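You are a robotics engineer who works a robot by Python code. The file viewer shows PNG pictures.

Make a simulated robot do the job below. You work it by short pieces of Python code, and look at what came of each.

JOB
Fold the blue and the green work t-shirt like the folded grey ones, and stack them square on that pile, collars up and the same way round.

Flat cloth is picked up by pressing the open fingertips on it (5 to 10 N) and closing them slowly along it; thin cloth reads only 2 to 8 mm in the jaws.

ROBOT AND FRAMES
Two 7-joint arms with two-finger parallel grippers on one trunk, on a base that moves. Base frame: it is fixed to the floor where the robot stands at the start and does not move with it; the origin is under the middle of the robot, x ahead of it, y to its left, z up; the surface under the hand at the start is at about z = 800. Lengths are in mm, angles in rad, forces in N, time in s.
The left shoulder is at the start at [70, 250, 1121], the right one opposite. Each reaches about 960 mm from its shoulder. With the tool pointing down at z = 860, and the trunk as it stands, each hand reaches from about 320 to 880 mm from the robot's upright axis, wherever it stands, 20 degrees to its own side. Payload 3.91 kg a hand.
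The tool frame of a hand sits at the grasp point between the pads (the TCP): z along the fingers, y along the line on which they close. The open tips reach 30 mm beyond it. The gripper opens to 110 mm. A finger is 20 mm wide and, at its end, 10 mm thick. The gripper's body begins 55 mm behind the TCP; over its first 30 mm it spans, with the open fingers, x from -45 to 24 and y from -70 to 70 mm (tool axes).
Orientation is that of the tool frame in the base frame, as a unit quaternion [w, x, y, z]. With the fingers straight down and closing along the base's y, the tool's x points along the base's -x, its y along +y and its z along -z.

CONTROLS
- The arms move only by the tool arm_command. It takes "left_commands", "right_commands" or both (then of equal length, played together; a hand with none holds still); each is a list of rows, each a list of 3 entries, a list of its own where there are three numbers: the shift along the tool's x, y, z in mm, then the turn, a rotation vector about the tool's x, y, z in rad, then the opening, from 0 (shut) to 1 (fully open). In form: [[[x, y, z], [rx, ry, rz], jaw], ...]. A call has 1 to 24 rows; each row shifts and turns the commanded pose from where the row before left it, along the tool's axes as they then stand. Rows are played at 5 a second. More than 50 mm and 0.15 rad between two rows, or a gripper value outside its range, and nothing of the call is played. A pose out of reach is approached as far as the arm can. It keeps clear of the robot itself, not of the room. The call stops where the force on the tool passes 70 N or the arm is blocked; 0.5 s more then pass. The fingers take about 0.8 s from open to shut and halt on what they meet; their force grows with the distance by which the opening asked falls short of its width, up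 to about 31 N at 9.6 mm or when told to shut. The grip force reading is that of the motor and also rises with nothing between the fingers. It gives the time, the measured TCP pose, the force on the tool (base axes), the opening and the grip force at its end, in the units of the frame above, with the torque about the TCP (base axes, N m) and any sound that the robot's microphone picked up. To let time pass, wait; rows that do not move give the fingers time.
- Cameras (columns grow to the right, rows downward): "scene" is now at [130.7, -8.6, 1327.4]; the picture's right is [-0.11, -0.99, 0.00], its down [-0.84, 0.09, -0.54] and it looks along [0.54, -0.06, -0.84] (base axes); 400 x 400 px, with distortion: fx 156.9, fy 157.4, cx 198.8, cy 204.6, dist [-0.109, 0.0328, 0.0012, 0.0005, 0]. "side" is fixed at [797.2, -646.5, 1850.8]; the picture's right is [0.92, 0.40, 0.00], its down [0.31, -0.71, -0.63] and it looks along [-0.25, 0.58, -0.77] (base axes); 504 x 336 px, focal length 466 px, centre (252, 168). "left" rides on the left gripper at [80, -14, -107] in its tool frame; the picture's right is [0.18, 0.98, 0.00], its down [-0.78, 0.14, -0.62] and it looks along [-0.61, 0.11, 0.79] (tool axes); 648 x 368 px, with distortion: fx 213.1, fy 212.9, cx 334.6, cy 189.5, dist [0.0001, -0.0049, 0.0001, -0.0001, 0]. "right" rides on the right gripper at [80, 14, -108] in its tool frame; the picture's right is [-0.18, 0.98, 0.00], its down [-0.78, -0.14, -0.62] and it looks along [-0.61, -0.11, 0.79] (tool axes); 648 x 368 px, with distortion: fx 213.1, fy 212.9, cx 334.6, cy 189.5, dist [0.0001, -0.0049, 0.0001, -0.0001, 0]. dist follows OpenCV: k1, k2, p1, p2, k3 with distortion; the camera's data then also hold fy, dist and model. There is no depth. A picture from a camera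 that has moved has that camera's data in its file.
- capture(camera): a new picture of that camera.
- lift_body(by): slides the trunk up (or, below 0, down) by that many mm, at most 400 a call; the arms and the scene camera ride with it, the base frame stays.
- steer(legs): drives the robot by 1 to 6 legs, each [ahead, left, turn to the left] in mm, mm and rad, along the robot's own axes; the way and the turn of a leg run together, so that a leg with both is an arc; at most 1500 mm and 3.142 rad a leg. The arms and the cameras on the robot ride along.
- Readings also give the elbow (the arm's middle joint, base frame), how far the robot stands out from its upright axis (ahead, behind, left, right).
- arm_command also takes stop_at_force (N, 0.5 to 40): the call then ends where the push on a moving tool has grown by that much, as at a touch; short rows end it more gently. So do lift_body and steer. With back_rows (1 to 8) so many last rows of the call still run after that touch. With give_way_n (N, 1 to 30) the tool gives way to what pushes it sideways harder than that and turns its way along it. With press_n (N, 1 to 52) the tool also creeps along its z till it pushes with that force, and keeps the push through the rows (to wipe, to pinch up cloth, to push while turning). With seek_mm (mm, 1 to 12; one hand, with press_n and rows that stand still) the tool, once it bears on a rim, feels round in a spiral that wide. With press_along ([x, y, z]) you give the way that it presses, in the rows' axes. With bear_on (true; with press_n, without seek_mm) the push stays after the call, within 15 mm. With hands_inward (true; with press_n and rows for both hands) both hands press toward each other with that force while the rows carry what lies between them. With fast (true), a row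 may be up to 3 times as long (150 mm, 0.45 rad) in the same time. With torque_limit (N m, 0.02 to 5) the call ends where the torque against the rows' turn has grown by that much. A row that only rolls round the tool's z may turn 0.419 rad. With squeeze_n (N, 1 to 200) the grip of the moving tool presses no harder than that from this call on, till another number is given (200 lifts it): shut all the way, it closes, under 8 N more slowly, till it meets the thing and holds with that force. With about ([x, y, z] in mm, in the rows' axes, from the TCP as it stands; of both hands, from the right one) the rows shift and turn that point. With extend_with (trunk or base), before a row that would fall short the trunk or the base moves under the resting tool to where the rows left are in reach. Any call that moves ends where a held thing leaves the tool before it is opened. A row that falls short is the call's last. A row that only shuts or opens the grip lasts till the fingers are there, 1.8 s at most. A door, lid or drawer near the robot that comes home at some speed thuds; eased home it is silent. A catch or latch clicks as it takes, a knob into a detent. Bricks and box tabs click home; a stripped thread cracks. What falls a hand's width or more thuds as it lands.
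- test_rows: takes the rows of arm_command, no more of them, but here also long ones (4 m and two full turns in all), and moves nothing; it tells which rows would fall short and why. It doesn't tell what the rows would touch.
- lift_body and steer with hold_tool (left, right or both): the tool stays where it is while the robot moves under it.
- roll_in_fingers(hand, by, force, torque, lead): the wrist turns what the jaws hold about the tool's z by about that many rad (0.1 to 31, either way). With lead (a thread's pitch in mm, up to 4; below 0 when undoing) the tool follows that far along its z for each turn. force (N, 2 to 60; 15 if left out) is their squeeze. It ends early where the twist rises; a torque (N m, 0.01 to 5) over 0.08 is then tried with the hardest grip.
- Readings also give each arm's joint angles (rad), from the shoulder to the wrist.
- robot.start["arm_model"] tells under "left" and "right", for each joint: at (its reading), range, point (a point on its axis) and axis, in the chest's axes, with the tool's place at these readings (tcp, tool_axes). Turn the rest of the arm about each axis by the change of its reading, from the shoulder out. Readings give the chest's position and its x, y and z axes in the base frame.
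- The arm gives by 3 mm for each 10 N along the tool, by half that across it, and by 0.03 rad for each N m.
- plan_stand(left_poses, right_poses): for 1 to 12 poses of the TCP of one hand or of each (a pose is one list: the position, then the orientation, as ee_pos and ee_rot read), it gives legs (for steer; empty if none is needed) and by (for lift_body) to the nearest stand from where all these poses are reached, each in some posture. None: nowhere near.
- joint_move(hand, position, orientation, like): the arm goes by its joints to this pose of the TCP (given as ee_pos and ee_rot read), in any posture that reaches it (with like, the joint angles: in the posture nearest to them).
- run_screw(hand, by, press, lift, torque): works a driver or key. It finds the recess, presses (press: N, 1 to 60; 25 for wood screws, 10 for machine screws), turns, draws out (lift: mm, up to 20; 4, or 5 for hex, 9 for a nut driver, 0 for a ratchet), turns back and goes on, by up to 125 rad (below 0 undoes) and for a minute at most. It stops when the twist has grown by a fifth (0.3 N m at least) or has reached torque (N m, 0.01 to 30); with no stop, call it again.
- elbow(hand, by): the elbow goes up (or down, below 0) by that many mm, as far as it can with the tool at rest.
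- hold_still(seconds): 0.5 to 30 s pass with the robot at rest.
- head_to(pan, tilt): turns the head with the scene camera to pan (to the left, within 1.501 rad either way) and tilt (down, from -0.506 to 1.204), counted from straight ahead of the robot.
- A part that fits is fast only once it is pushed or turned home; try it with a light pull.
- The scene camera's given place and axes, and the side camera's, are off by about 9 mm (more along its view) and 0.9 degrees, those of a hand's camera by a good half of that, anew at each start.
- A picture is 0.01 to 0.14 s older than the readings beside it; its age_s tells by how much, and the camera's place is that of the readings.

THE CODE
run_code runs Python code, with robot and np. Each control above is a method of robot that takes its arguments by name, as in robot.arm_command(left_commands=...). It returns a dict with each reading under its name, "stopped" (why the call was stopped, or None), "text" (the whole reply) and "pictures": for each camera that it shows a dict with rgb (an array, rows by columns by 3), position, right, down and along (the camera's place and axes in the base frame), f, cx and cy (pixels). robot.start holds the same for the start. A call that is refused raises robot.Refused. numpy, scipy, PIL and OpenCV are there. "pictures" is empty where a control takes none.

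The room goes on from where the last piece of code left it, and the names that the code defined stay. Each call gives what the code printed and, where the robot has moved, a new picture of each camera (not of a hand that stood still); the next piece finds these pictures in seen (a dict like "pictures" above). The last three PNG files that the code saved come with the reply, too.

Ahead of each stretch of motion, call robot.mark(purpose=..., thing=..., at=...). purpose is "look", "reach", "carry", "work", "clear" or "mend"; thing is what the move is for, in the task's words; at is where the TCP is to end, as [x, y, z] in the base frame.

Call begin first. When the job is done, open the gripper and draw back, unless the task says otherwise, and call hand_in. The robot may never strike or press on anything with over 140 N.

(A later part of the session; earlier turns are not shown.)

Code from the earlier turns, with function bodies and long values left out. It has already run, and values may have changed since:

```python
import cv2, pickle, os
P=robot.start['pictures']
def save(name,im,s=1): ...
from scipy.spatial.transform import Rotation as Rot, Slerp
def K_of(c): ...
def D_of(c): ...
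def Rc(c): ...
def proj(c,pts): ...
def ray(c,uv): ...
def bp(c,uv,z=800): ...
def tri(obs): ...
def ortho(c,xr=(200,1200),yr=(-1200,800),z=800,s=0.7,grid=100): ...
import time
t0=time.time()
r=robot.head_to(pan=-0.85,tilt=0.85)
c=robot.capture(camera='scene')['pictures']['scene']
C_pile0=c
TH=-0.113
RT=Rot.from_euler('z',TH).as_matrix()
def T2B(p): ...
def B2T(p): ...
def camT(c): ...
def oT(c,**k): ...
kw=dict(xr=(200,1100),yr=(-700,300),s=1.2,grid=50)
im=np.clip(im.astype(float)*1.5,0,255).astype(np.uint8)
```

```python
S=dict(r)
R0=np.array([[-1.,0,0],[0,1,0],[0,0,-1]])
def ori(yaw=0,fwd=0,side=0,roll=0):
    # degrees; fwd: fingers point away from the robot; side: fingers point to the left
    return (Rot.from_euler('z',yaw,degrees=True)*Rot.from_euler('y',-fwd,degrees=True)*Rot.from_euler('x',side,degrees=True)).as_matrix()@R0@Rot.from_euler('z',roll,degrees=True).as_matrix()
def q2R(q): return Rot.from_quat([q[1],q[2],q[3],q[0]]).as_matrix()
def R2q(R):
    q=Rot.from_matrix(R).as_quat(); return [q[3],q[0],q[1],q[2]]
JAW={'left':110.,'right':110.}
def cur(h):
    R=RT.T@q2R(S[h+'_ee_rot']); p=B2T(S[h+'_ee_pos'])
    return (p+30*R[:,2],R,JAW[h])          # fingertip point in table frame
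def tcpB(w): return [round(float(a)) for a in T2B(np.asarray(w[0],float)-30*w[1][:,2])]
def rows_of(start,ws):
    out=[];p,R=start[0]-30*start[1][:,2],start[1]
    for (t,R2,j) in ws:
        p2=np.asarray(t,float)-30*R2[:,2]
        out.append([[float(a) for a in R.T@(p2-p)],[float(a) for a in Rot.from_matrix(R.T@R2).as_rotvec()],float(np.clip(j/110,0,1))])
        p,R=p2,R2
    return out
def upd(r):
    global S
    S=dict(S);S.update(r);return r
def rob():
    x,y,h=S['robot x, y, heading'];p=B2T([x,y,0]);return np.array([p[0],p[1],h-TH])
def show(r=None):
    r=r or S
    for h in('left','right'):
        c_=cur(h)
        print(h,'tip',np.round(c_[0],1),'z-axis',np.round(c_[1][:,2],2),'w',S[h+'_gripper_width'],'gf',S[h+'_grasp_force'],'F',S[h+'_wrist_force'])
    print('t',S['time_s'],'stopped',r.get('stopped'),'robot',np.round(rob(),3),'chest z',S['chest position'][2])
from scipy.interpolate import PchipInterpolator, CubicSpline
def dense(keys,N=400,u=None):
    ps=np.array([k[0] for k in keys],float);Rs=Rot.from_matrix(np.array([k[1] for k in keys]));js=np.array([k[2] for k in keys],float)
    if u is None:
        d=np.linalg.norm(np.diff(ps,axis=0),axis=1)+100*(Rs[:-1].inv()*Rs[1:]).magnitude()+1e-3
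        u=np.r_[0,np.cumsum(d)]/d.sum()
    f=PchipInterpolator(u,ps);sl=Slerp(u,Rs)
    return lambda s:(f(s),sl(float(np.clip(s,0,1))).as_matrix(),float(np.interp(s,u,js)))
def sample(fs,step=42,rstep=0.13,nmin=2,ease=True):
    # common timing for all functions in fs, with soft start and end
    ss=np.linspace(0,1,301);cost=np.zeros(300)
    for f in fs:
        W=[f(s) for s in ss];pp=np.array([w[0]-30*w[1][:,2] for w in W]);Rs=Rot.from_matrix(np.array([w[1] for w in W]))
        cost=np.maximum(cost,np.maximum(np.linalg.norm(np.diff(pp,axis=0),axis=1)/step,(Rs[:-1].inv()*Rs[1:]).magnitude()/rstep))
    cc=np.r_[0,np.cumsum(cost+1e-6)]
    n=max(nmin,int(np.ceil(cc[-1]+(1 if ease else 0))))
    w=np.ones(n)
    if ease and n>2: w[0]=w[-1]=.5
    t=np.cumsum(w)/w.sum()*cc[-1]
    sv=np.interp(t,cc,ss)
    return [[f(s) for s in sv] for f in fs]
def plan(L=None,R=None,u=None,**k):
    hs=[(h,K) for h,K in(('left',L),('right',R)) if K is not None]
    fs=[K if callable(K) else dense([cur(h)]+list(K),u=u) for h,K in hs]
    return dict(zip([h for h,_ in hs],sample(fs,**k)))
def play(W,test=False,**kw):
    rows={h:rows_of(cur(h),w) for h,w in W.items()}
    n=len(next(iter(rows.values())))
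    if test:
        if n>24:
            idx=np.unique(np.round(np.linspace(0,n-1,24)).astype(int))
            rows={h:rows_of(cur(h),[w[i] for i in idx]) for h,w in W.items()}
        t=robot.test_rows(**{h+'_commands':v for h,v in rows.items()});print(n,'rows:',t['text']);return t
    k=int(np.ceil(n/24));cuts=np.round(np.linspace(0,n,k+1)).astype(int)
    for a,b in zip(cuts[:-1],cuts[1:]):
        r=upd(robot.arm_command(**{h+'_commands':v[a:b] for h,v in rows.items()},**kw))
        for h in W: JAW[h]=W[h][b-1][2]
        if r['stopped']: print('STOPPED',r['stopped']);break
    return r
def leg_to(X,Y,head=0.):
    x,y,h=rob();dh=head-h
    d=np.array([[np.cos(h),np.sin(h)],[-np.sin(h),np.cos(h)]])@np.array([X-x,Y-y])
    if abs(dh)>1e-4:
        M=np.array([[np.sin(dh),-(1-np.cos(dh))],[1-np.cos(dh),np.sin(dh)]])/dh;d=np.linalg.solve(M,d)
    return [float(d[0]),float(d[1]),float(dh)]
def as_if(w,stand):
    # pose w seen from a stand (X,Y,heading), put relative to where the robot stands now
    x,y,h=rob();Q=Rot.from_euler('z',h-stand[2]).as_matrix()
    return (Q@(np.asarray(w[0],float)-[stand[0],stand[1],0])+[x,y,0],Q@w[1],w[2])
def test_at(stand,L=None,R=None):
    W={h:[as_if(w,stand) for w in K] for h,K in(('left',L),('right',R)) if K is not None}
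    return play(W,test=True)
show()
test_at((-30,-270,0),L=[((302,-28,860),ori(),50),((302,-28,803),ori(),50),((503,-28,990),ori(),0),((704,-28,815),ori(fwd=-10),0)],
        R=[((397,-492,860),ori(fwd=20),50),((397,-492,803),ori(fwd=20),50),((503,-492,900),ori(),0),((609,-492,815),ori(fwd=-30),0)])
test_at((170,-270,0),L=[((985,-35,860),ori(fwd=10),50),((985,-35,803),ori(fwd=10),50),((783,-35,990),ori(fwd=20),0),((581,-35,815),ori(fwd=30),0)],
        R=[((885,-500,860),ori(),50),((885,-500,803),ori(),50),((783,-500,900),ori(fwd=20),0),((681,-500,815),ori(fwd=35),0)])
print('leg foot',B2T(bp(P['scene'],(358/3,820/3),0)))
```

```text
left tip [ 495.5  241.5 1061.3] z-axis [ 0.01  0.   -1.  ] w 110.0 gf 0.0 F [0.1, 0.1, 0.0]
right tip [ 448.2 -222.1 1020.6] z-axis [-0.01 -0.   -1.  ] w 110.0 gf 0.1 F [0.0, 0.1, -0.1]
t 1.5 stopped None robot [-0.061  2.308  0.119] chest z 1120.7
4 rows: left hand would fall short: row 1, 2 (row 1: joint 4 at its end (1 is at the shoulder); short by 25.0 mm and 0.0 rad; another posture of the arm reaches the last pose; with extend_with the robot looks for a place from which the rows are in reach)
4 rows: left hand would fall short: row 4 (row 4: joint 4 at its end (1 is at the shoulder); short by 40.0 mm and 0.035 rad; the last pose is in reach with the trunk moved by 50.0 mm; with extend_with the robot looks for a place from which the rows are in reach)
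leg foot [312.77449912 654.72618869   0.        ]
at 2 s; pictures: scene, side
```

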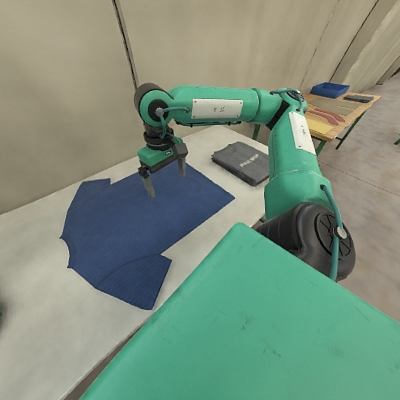

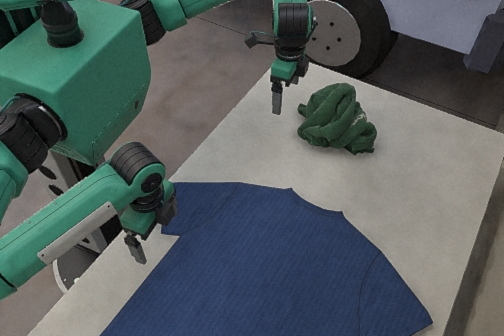

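```python
robot.mark(purpose="reach",thing="blue t-shirt, near sleeve and hem corner",at=tcpB(((302,-28,803),ori(),50)))
r=upd(robot.steer(legs=[leg_to(-55,-270,0)]));show(r)
r=upd(robot.head_to(pan=0,tilt=0.95))
def cap(n): return robot.capture(camera=n)['pictures'][n]
c=cap('scene');cr=cap('right');cl=cap('left')
kw=dict(xr=(200,1100),yr=(-1100,300),s=1.0,grid=50)
save('a.png',oT(c,**kw));save('b.png',oT(cr,**kw));save('c.png',oT(cl,**kw))
C1=dict(scene=c,right=cr,left=cl)
```

```text
left tip [ 464.5  -94.  1061.8] z-axis [ 0.01  0.   -1.  ] w 110.0 gf 0.1 F [0.0, -0.2, 0.3]
right tip [ 361.5 -548.8 1020.6] z-axis [-0.01  0.   -1.  ] w 110.0 gf 0.1 F [0.1, -0.2, 0.1]
t 3.9 stopped None robot [-5.72460e+01 -2.74204e+02 -8.00000e-03] chest z 1120.8
at 5 s; pictures: scene, right, left, side, a.png, b.png, c.png
```

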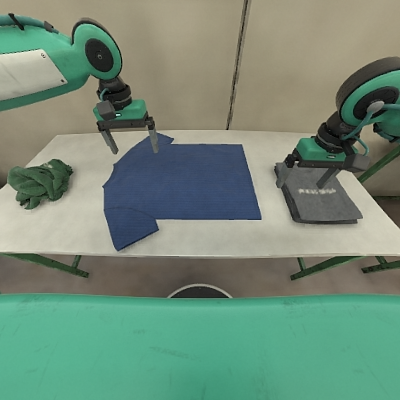

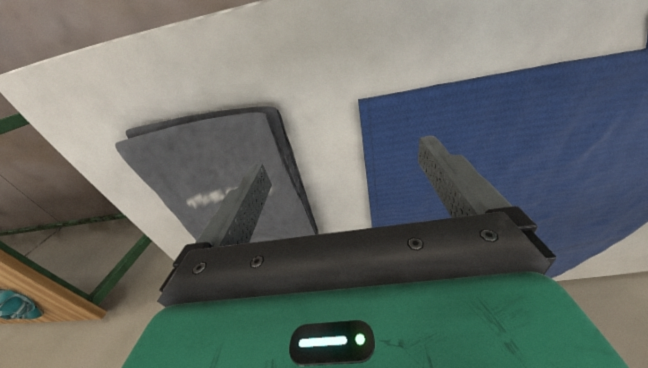

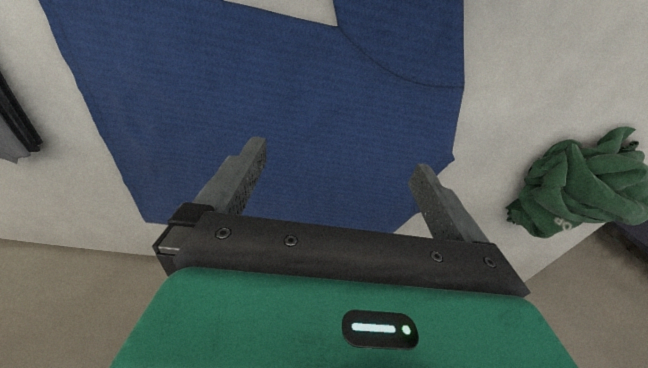

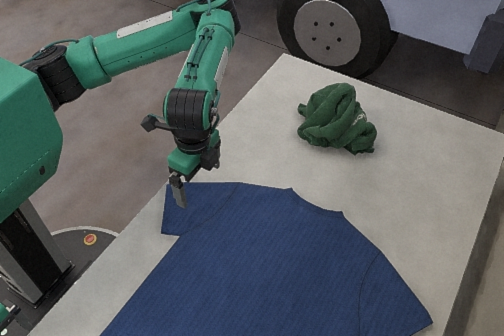

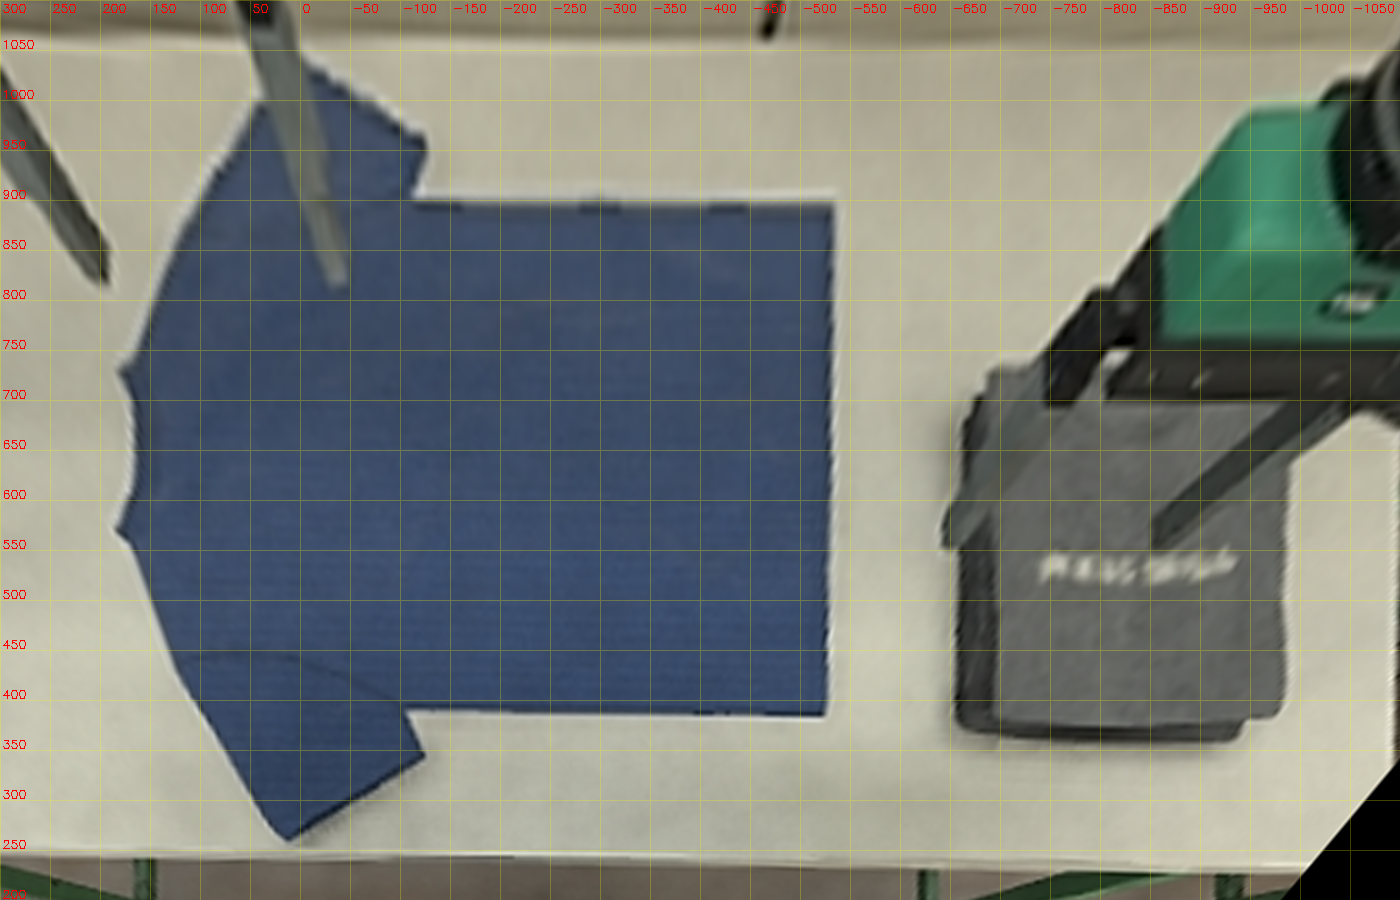

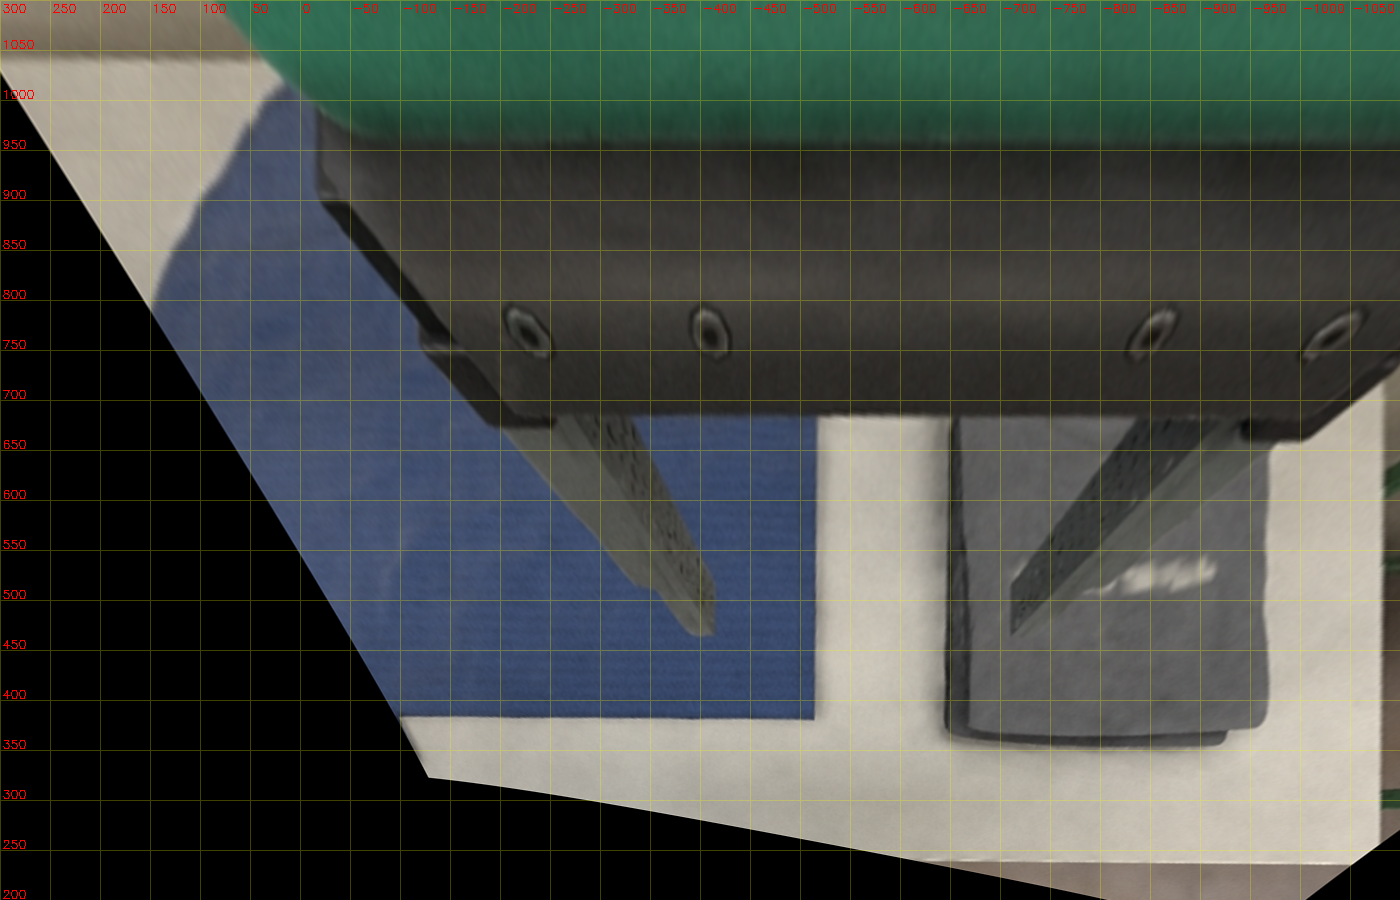

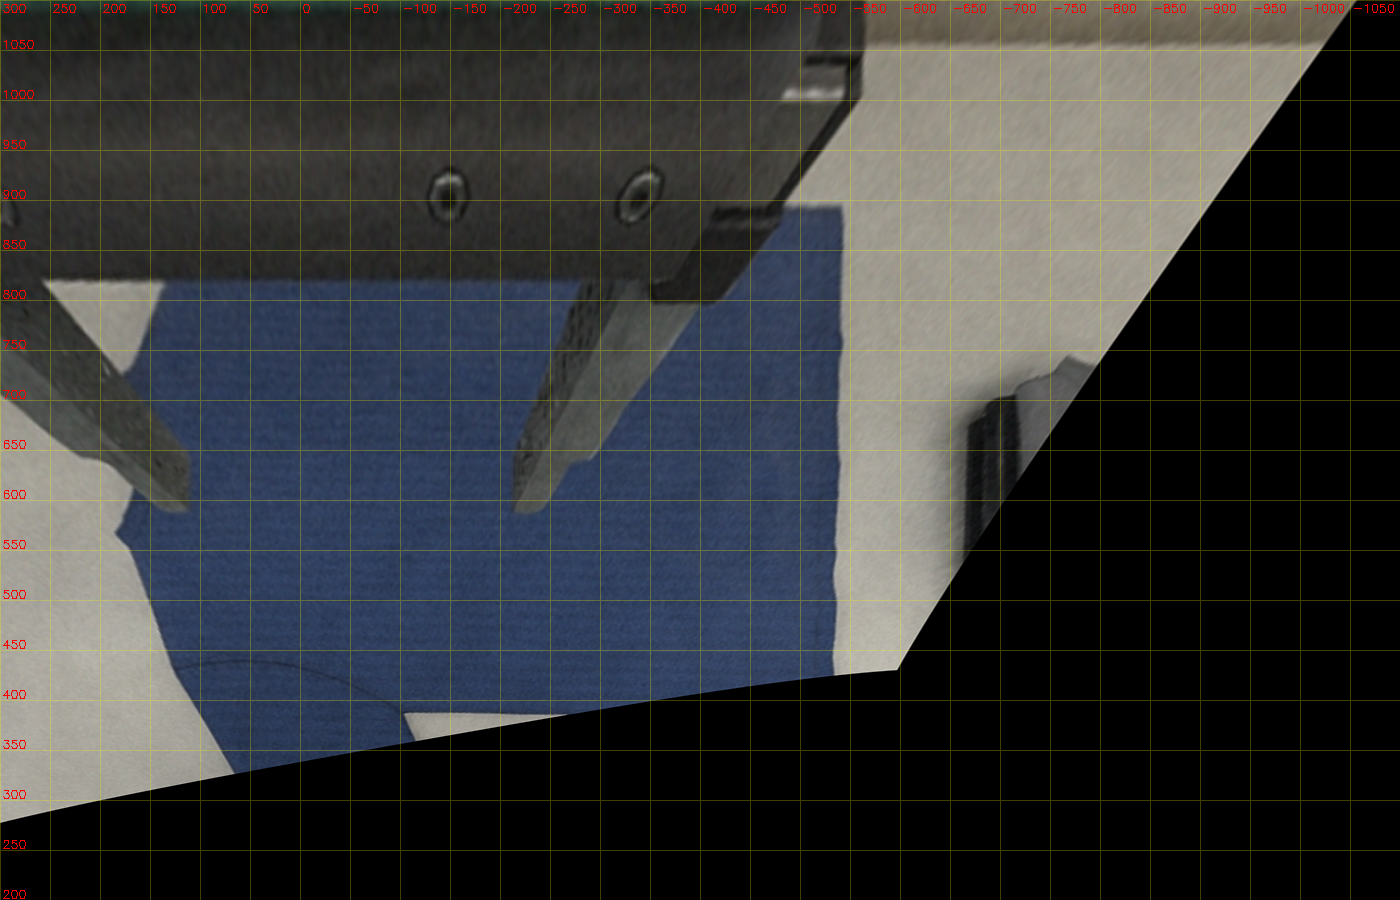

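```python
W=plan(L=[((330,-40,900),ori(),55),((303,-28,825),ori(),50)],R=[((390,-490,900),ori(),55),((394,-480,825),ori(),50)])
t=play(W,test=True)
if 'short' not in t['text']:
    r=play(W);show(r)
    cr=cap('right');cl=cap('left')
    save('a.png',np.hstack([oT(cl,xr=(220,480),yr=(-180,120),s=2,grid=20,z=803),oT(cr,xr=(300,560),yr=(-630,-330),s=2,grid=20,z=803)]))
```

```text
9 rows: every row is in reach
left tip [302.7 -27.9 825.3] z-axis [ 0.  0. -1.] w 50.2 gf 0.1 F [0.1, -0.1, 0.4]
right tip [ 393.8 -479.3  825.1] z-axis [-0.  0. -1.] w 51.2 gf 0.0 F [0.1, 0.2, 0.1]
t 8.1 stopped None robot [-5.73570e+01 -2.74116e+02 -8.00000e-03] chest z 1120.8
at 8 s; pictures: scene, right, left, side, a.png
```

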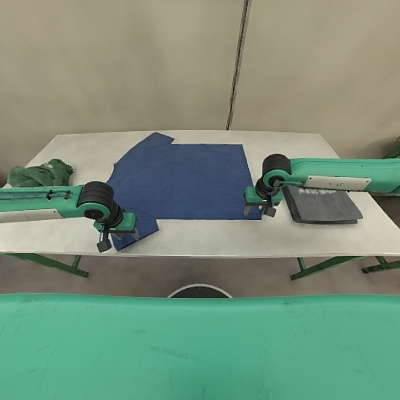

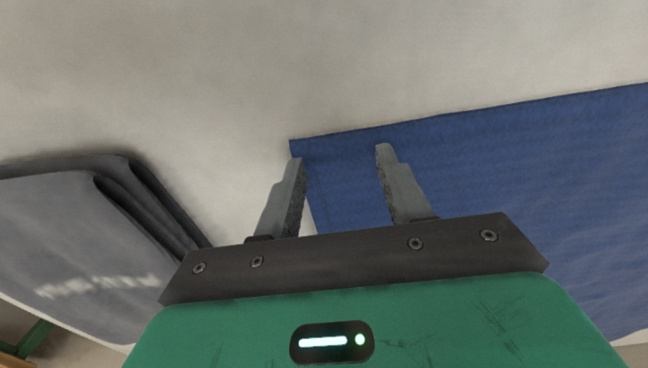

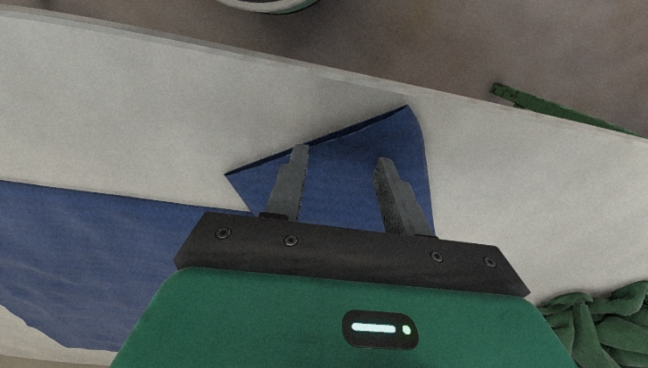

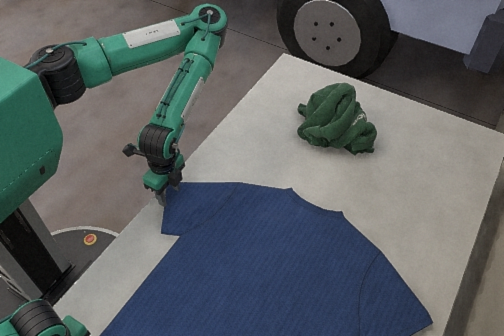

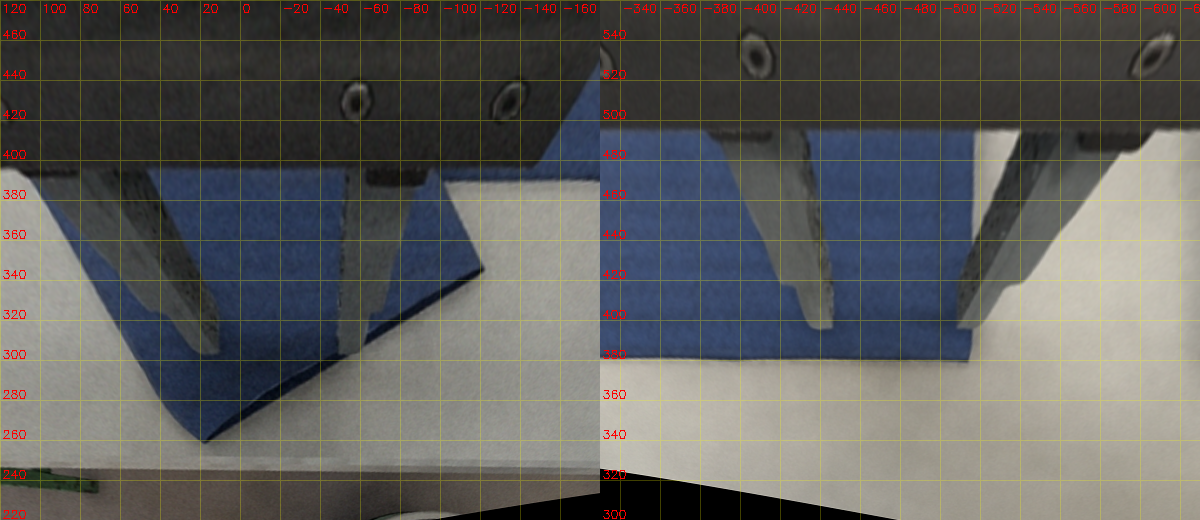

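```python
C2=dict(scene=cap('scene'),right=cr,left=cl,side=cap('side'))
S2=dict(S)
def crop(c,x0,x1,y0,y1,s=8,g=10,gain=1.0):
    im=cv2.resize(c['rgb'][y0:y1,x0:x1],None,fx=s,fy=s,interpolation=cv2.INTER_CUBIC)
    im=np.clip(im.astype(float)*gain,0,255).astype(np.uint8)
    if g:
        for x in range((x0//g+1)*g,x1,g):
            u=int((x-x0+.5)*s);cv2.line(im,(u,0),(u,8),(255,0,0),1);cv2.putText(im,str(x),(u-10,20),0,.35,(255,0,0),1)
        for y in range((y0//g+1)*g,y1,g):
            v=int((y-y0+.5)*s);cv2.line(im,(0,v),(8,v),(255,0,0),1);cv2.putText(im,str(y),(10,v+4),0,.35,(255,0,0),1)
    return im
save('a.png',np.vstack([crop(cr,240,450,125,205,6,gain=1.4),crop(C1['right'],240,450,125,205,6,gain=1.4)]))
save('b.png',np.vstack([crop(cl,240,450,125,205,6,gain=1.4),crop(C1['left'],240,450,125,205,6,gain=1.4)]))
for h,c in(('right',cr),('left',cl)):
    R=q2R(S[h+'_ee_rot']);p=np.array(S[h+'_ee_pos'])
    print(h,R.T@(c['position']-p))
    for w in(25,55):
        print(w,np.round(proj(c,[p+R@[10,s*w,30] for s in(-1,1)]),1).tolist())
```

```text
right [  79.93556393   14.86711735 -106.82291159]
25 [[297.7, 156.0], [366.7, 144.8]]
55 [[258.6, 162.3], [410.6, 137.7]]
left [  80.58275197  -14.05450863 -108.22601754]
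25 [[301.9, 144.8], [370.2, 156.0]]
55 [[258.5, 137.8], [409.0, 162.3]]
at 8 s; pictures: a.png, b.png
```

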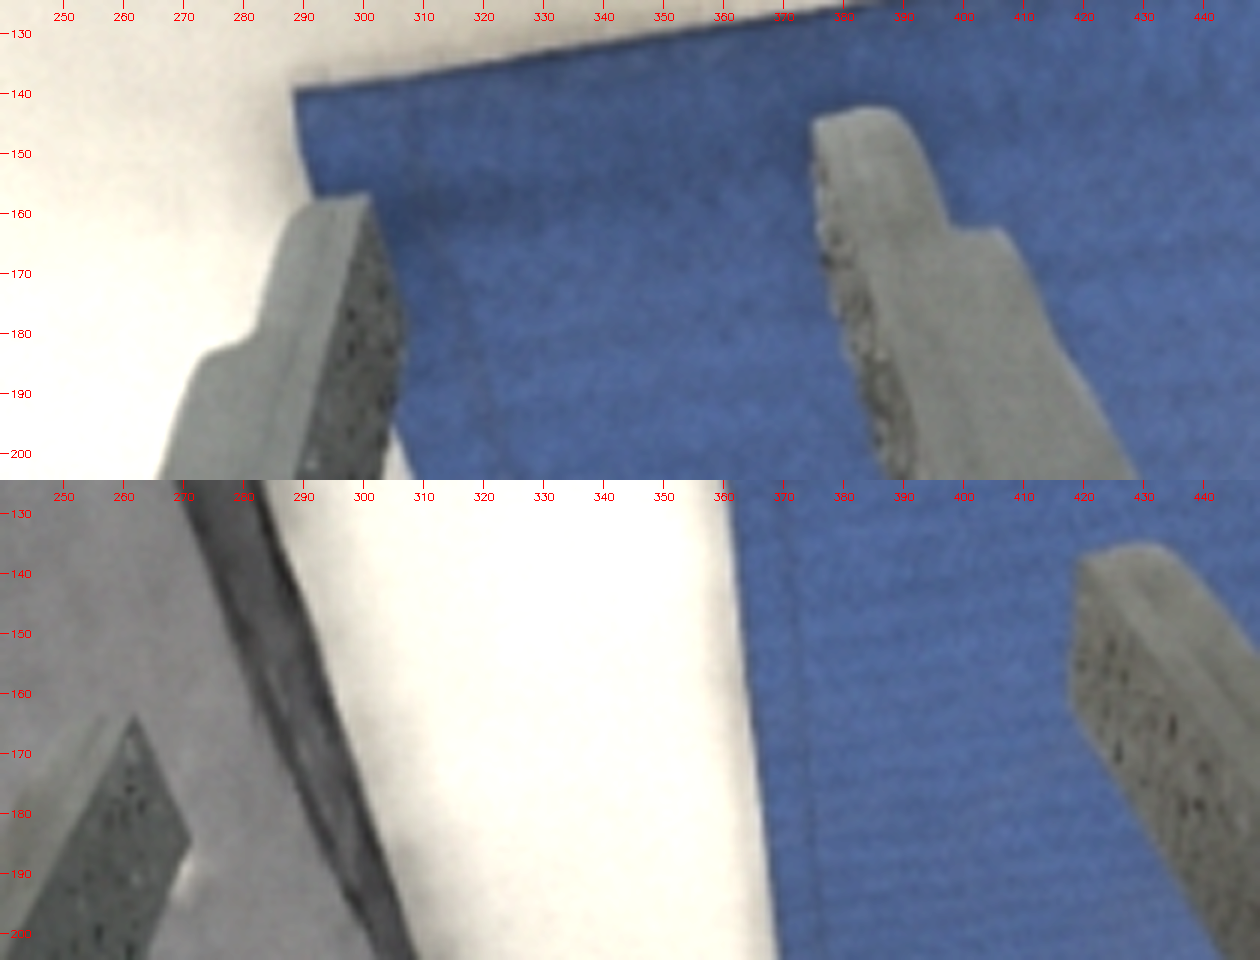

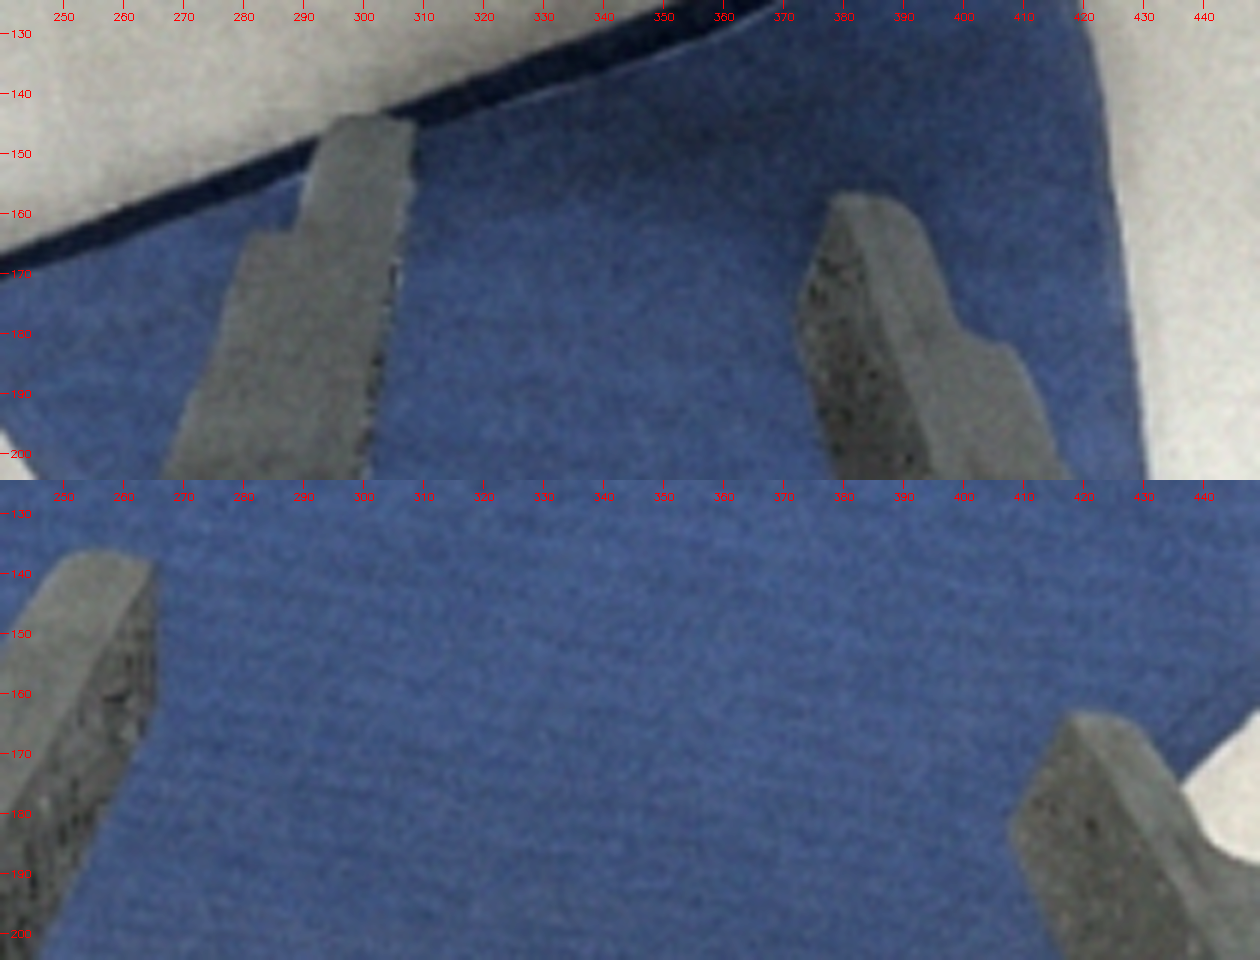

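```python
from scipy.optimize import least_squares
from scipy import ndimage as ndi
OFF={k:np.zeros(6) for k in('scene','side','left','right')}
def fix(c,n,off=None):
    o=OFF[n] if off is None else off
    M=Rc(c);U,_,Vt=np.linalg.svd(M);M=U@Vt
    d=dict(c);d['position']=np.asarray(c['position'],float)+o[:3]@M
    M2=Rot.from_rotvec(o[3:]).as_matrix().T@M
    d['right'],d['down'],d['along']=M2
    return d
def blue(im):
    f=cv2.GaussianBlur(im,(0,0),0.7).astype(float)
    return (f[...,2]>f[...,0]*1.25+4)&(f[...,2]>f[...,1]*1.1)
def edge_pts(c):
    im=c['rgb'];m=blue(im);l,n=ndi.label(m);m=l==(np.argmax(np.bincount(l.ravel())[1:])+1)
    g=cv2.GaussianBlur(im[...,0].astype(np.float32),(0,0),0.6)
    ms=cv2.GaussianBlur(m.astype(np.float32),(0,0),2);gy,gx=np.gradient(ms)
    cs=max(cv2.findContours(m.astype(np.uint8),cv2.RETR_EXTERNAL,cv2.CHAIN_APPROX_NONE)[0],key=len)[:,0]
    out=[]
    for x,y in cs[::2]:
        if not(6<x<im.shape[1]-7 and 6<y<im.shape[0]-7):continue
        nv=-np.array([gx[y,x],gy[y,x]]);nv/=np.linalg.norm(nv)+1e-9
        t=np.linspace(-4,4,33);pr=ndi.map_coordinates(g,[y+t*nv[1],x+t*nv[0]],order=1)
        o=im[int(round(y+4*nv[1])),int(round(x+4*nv[0]))].astype(float)
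        if o[0]<135 or pr[0]>100: continue
        i=np.argmax(pr>(pr[0]+pr[-1])/2)
        if i==0:continue
        tt=t[i-1]+.25*((pr[0]+pr[-1])/2-pr[i-1])/(pr[i]-pr[i-1])
        out.append([x+tt*nv[0],y+tt*nv[1]])
    return np.array(out)
views=[(n,D[n]) for D in(P,C1,C2) for n in D]+[('scene',C_pile0)]
E=[]
for n,c in views:
    e=edge_pts(c)
    E.append(cv2.undistortPointsIter(e[:,None,:],K_of(c),D_of(c),None,None,(3,50,1e-9))[:,0])
V0=np.array([(384,-525),(388,-105),(343,-123),(260,14),(278,32),(430,126),(552,170),(567,183),(600,165),(645,160),(695,165),(724,180),(740,168),(862,120),(1015,18),(1030,0),(953,-132),(895,-114),(893,-535)],float)
def segd(p,V):
    a=V;b=np.roll(V,-1,0);ab=b-a
    t=np.clip(((p[:,None]-a)*ab).sum(-1)/(ab*ab).sum(-1),0,1)
    dv=p[:,None]-(a+t[...,None]*ab);d=np.linalg.norm(dv,axis=-1);i=d.argmin(1);k=np.arange(len(p))
    sg=np.sign(ab[i,0]*dv[k,i,1]-ab[i,1]*dv[k,i,0])
    return d[k,i]*sg
FING={'right':[(25.6,(301,156.5),(375,144.5)),(55,(261.8,163.3),(419.3,137.3))],'left':[(25.1,(308.7,144.7),(378,157)),(55,(265.7,138),(417.5,163))]}
names=list(OFF)
def res(x,verbose=False):
    o={n:x[6*i:6*i+6]*[1,1,1,.01,.01,.01] for i,n in enumerate(names)};z=x[24];V=x[25:].reshape(-1,2);out=[]
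    for (n,c),e in zip(views,E):
        d=camT(fix(c,n,o[n]));rr=np.c_[e,np.ones(len(e))]@Rc(d);t=(z-d['position'][2])/rr[:,2]
        p=(d['position']+t[:,None]*rr)[:,:2];sd=segd(p,V)
        if verbose:print(n,len(e),np.round(np.median(np.abs(sd)),1))
        out.append(sd/(2+t/c['f'])*0.5)
    for h in FING:
        R=q2R(S2[h+'_ee_rot']);p=np.array(S2[h+'_ee_pos']);d=fix(C2[h],h,o[h])
        for w,a,b in FING[h]:
            e=(proj(d,[p+R@[10,s*w,30] for s in(-1,1)])-[a,b]).ravel()
            if verbose:print(h,np.round(e,1))
            out.append(np.tile(e,3)/1.0)
    for n in names: out.append(o[n]/(np.array([6,6,9,.01,.01,.01])*(1 if n in('scene','side') else .6)))
    out.append([(z-803)/5]);out.append((V-V0).ravel()/20)
    return np.concatenate(out)
x0=np.r_[np.zeros(24),803,V0.ravel()]
sol=least_squares(res,x0,loss='soft_l1',f_scale=1.,max_nfev=40);res(sol.x,True)
for i,n in enumerate(names): OFF[n]=sol.x[6*i:6*i+6]*[1,1,1,.01,.01,.01];print(n,np.round(OFF[n],4))
VB=sol.x[25:].reshape(-1,2);print(sol.x[24],np.round(VB).tolist())
def cap(n): return fix(robot.capture(camera=n)['pictures'][n],n)
```

```text
scene 206 0.8
right 332 0.6
left 187 0.9
side 198 0.4
scene 216 0.8
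right 246 0.4
left 267 0.9
scene 161 0.8
right 167 0.6
left 185 0.6
side 194 0.4
scene 201 0.6
right [ 0.6  0.1 -0.5 -0.3]
right [ 0.3  0.1 -0.5 -0.7]
left [ 0.2  0.8  0.6 -0.3]
left [-1.2  0.3 -0.   0. ]
scene [ 6.6440e-01 -4.1950e+00  5.9694e+00 -1.1100e-02 -6.6000e-03  3.0000e-04]
side [-1.0622e+00 -1.0370e-01 -1.2885e+00 -4.0000e-04 -9.0000e-04 -3.2000e-03]
left [-8.4902e+00 -3.2840e-01  3.6336e+00  5.6000e-03  1.8800e-02  6.7000e-03]
right [-4.4563e+00 -4.4610e-01  4.4456e+00  2.6000e-03  1.1000e-03  9.6000e-03]
801.8413930198726 [[380.0, -519.0], [387.0, -103.0], [340.0, -125.0], [255.0, 14.0], [275.0, 34.0], [430.0, 126.0], [549.0, 168.0], [563.0, 183.0], [602.0, 165.0], [644.0, 160.0], [688.0, 165.0], [720.0, 179.0], [734.0, 165.0], [856.0, 117.0], [1008.0, 19.0], [1022.0, 0.0], [938.0, -127.0], [882.0, -108.0], [873.0, -525.0]]
at 8 s; pictures: none, as the robot has not moved
```

```python
def pinch(hands,force=7,hold=5,n=8,end=0):
    kw={}
    for h in hands:
        j=JAW[h]/110
        kw[h+'_commands']=[[[0,0,0],[0,0,0],j]]*hold+[[[0,0,0],[0,0,0],float(a)] for a in np.linspace(j,end,n+1)[1:]]+[[[0,0,0],[0,0,0],end]]*2
    r=upd(robot.arm_command(press_n=force,**kw))
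    for h in hands: JAW[h]=end*110
    return r
t0=time.time()
r=play(plan(L=[((303,-28,809),ori(),50)],R=[((393,-481,809),ori(),50)]));show(r)
r=pinch(['left','right']);print(r['text']);show(r);print(time.time()-t0)
```

```text
left tip [302.3 -28.3 809.4] z-axis [-0.01 -0.   -1.  ] w 50.2 gf 0.1 F [-0.3, 0.0, 0.4]
right tip [ 391.8 -481.5  810.1] z-axis [-0.   -0.01 -1.  ] w 51.2 gf 0.0 F [0.2, -0.2, 0.1]
t 9.0 stopped None robot [-5.72460e+01 -2.74204e+02 -8.00000e-03] chest z 1120.8
time_s: 13.1
left_ee_pos: [297.6, -62.1, 834.6]
left_ee_rot: [0.0, 0.056, 0.998, -0.001]
left_wrist_force: [0.3, -1.6, 7.2]
left_mean force: [0.15, -0.49, 5.95]
left_wrist_torque: [-0.05, -0.01, 0.01]
left_gripper_width: 4.2
left_grasp_force: 30.7
left_joint angles: [1.518, 1.107, -1.871, 2.449, 1.283, -1.368, 1.384]
left_elbow: [249.0, 297.0, 1105.0]
right_ee_pos: [336.1, -522.4, 830.7]
right_ee_rot: [0.001, 0.054, 0.999, -0.003]
right_wrist_force: [-0.6, 0.0, 7.2]
right_mean force: [-0.09, -0.08, 5.51]
right_wrist_torque: [-0.07, -0.06, -0.01]
right_gripper_width: 3.6
right_grasp_force: 31.5
right_joint angles: [1.553, 0.881, -1.852, 2.178, -1.758, 1.342, -1.833]
right_elbow: [185.0, -849.0, 1111.0]
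left joints allow a turn about the tool's z of: [4.363, -1.571]
right joints allow a turn about the tool's z of: [4.887, -1.047]
trunk travel left (down, up): [-556.0, 384.0]
robot x, y, heading: [-87.9, -266.0, -0.121]
stands out: [500.0, 290.0, 670.0, 620.0]
chest position: [-84.3, -266.0, 1121.0]
chest axes: [[0.9928, -0.1195, -0.0023], [0.1195, 0.9928, 0.0], [0.0023, -0.0003, 1.0]]
head pan, tilt: [0.0, 0.948]
left tip [302.7 -28.2 804.6] z-axis [ 0. -0. -1.] w 4.2 gf 30.7 F [0.3, -1.6, 7.2]
right tip [ 392.9 -481.3  800.7] z-axis [ 0.   -0.01 -1.  ] w 3.6 gf 31.5 F [-0.6, 0.0, 7.2]
t 13.1 stopped None robot [-5.73450e+01 -2.74215e+02 -8.00000e-03] chest z 1121.0
85.20236444473267
at 13 s; pictures: scene, right, left, side
```

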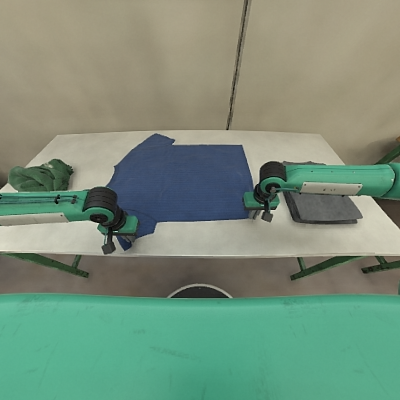

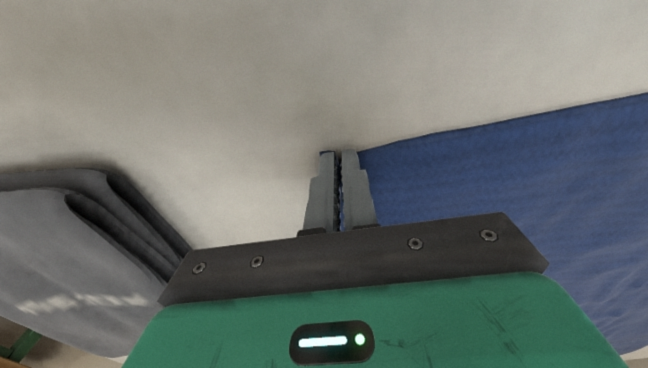

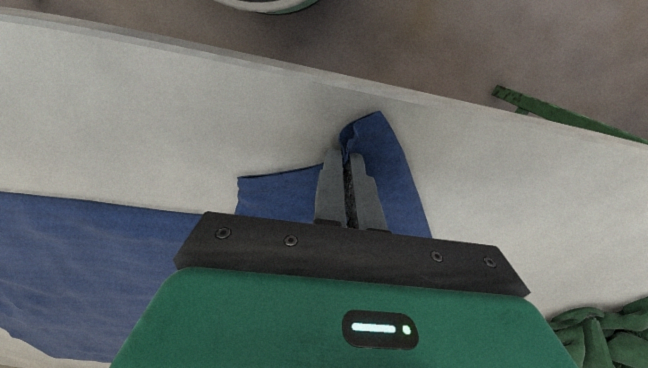

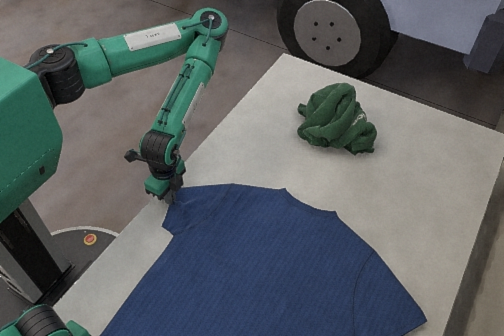

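```python
def draw_poly(im,V,xr,yr,s,col=(255,0,255),closed=True):
    pts=np.array([[(yr[1]-v[1])*s,(xr[1]-v[0])*s] for v in V]).round().astype(np.int32)
    cv2.polylines(im,[pts],closed,col,1);return im
def top(n='scene',xr=(200,1100),yr=(-700,300),s=1.2,z=802,poly=None,grid=50,gain=1.0,c=None):
    im=oT(c or cap(n),xr=xr,yr=yr,s=s,z=z,grid=grid)
    im=np.ascontiguousarray(np.clip(im.astype(float)*gain,0,255).astype(np.uint8))
    if poly is not None: draw_poly(im,poly,xr,yr,s)
    return im
save('a.png',top(poly=VB));save('b.png',top('side',poly=VB))
```

```text
at 15 s; pictures: a.png, b.png
```

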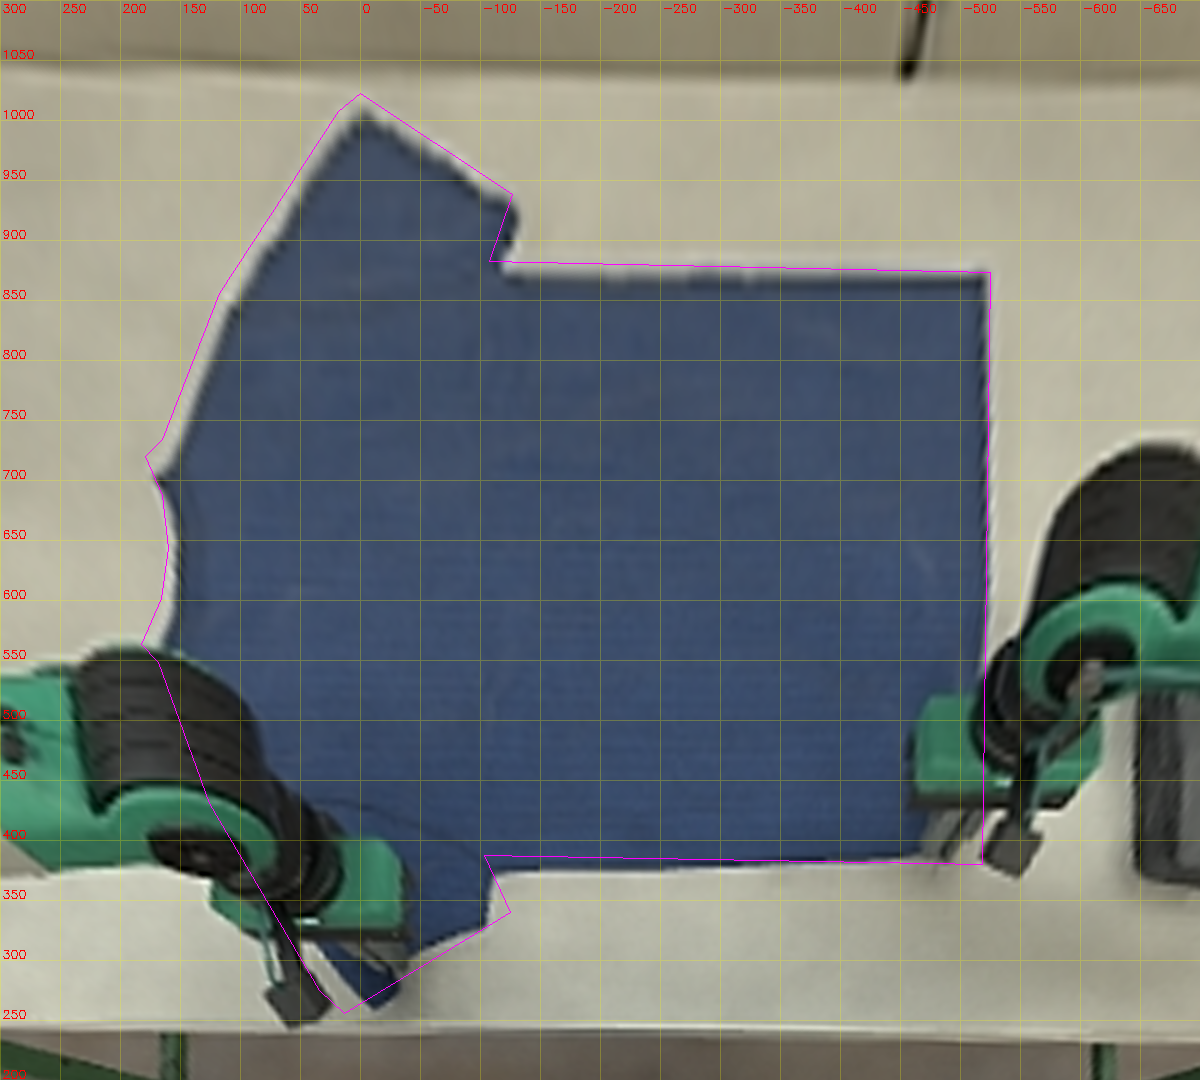

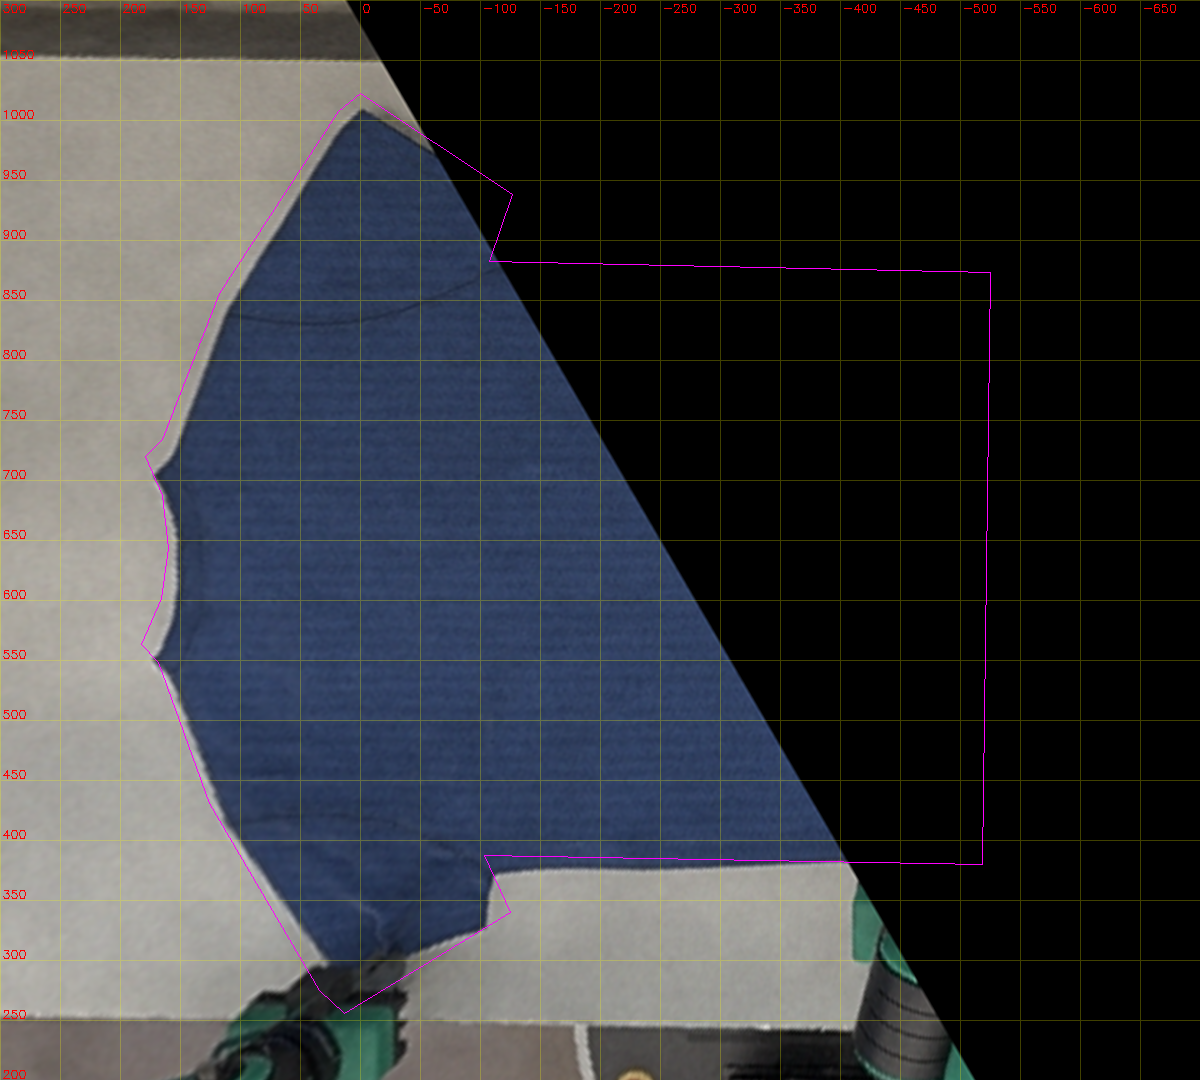

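```python
def arc(h,end,Rend,hk=0.85,jaw=0,Rmid=None):
    p0,Ra,_=cur(h);p1=np.array(end,float);d=np.linalg.norm((p1-p0)[:2])/2
    sl=Slerp([0,1],Rot.from_matrix([Ra,Rend])) if Rmid is None else Slerp([0,.5,1],Rot.from_matrix([Ra,Rmid,Rend]))
    def f(s):
        s=float(np.clip(s,0,1));ph=np.pi*s
        a=0.6*(1-np.cos(ph))/2+0.4*s
        p=p0+(p1-p0)*a;p[2]+=hk*d*np.sin(ph)
        return (p,sl(s).as_matrix(),jaw)
    return f
eL=((664,-28,818),ori(fwd=-10),0);eR=((573,-483,814),ori(fwd=-25),0)
W=plan(L=arc('left',eL[0],eL[1]),R=arc('right',eR[0],eR[1]),step=28)
t=play(W,test=True)
if 'short' not in t['text']:
    robot.mark(purpose="work",thing="blue t-shirt, fold the near side in",at=tcpB(eL))
    r=play(W);show(r)
    save('a.png',top(gain=1.3));save('b.png',top('side',gain=1.5))
```

```text
20 rows: every row is in reach
left tip [664.1 -27.3 815.8] z-axis [-0.18 -0.   -0.98] w 4.2 gf 31.0 F [-1.1, -0.7, 3.4]
right tip [ 571.7 -483.9  811.8] z-axis [-0.42 -0.   -0.91] w 3.6 gf 31.3 F [-0.1, 0.7, 1.9]
t 19.1 stopped None robot [-5.73570e+01 -2.74116e+02 -8.00000e-03] chest z 1122.8
at 19 s; pictures: scene, right, left, side, a.png, b.png
```

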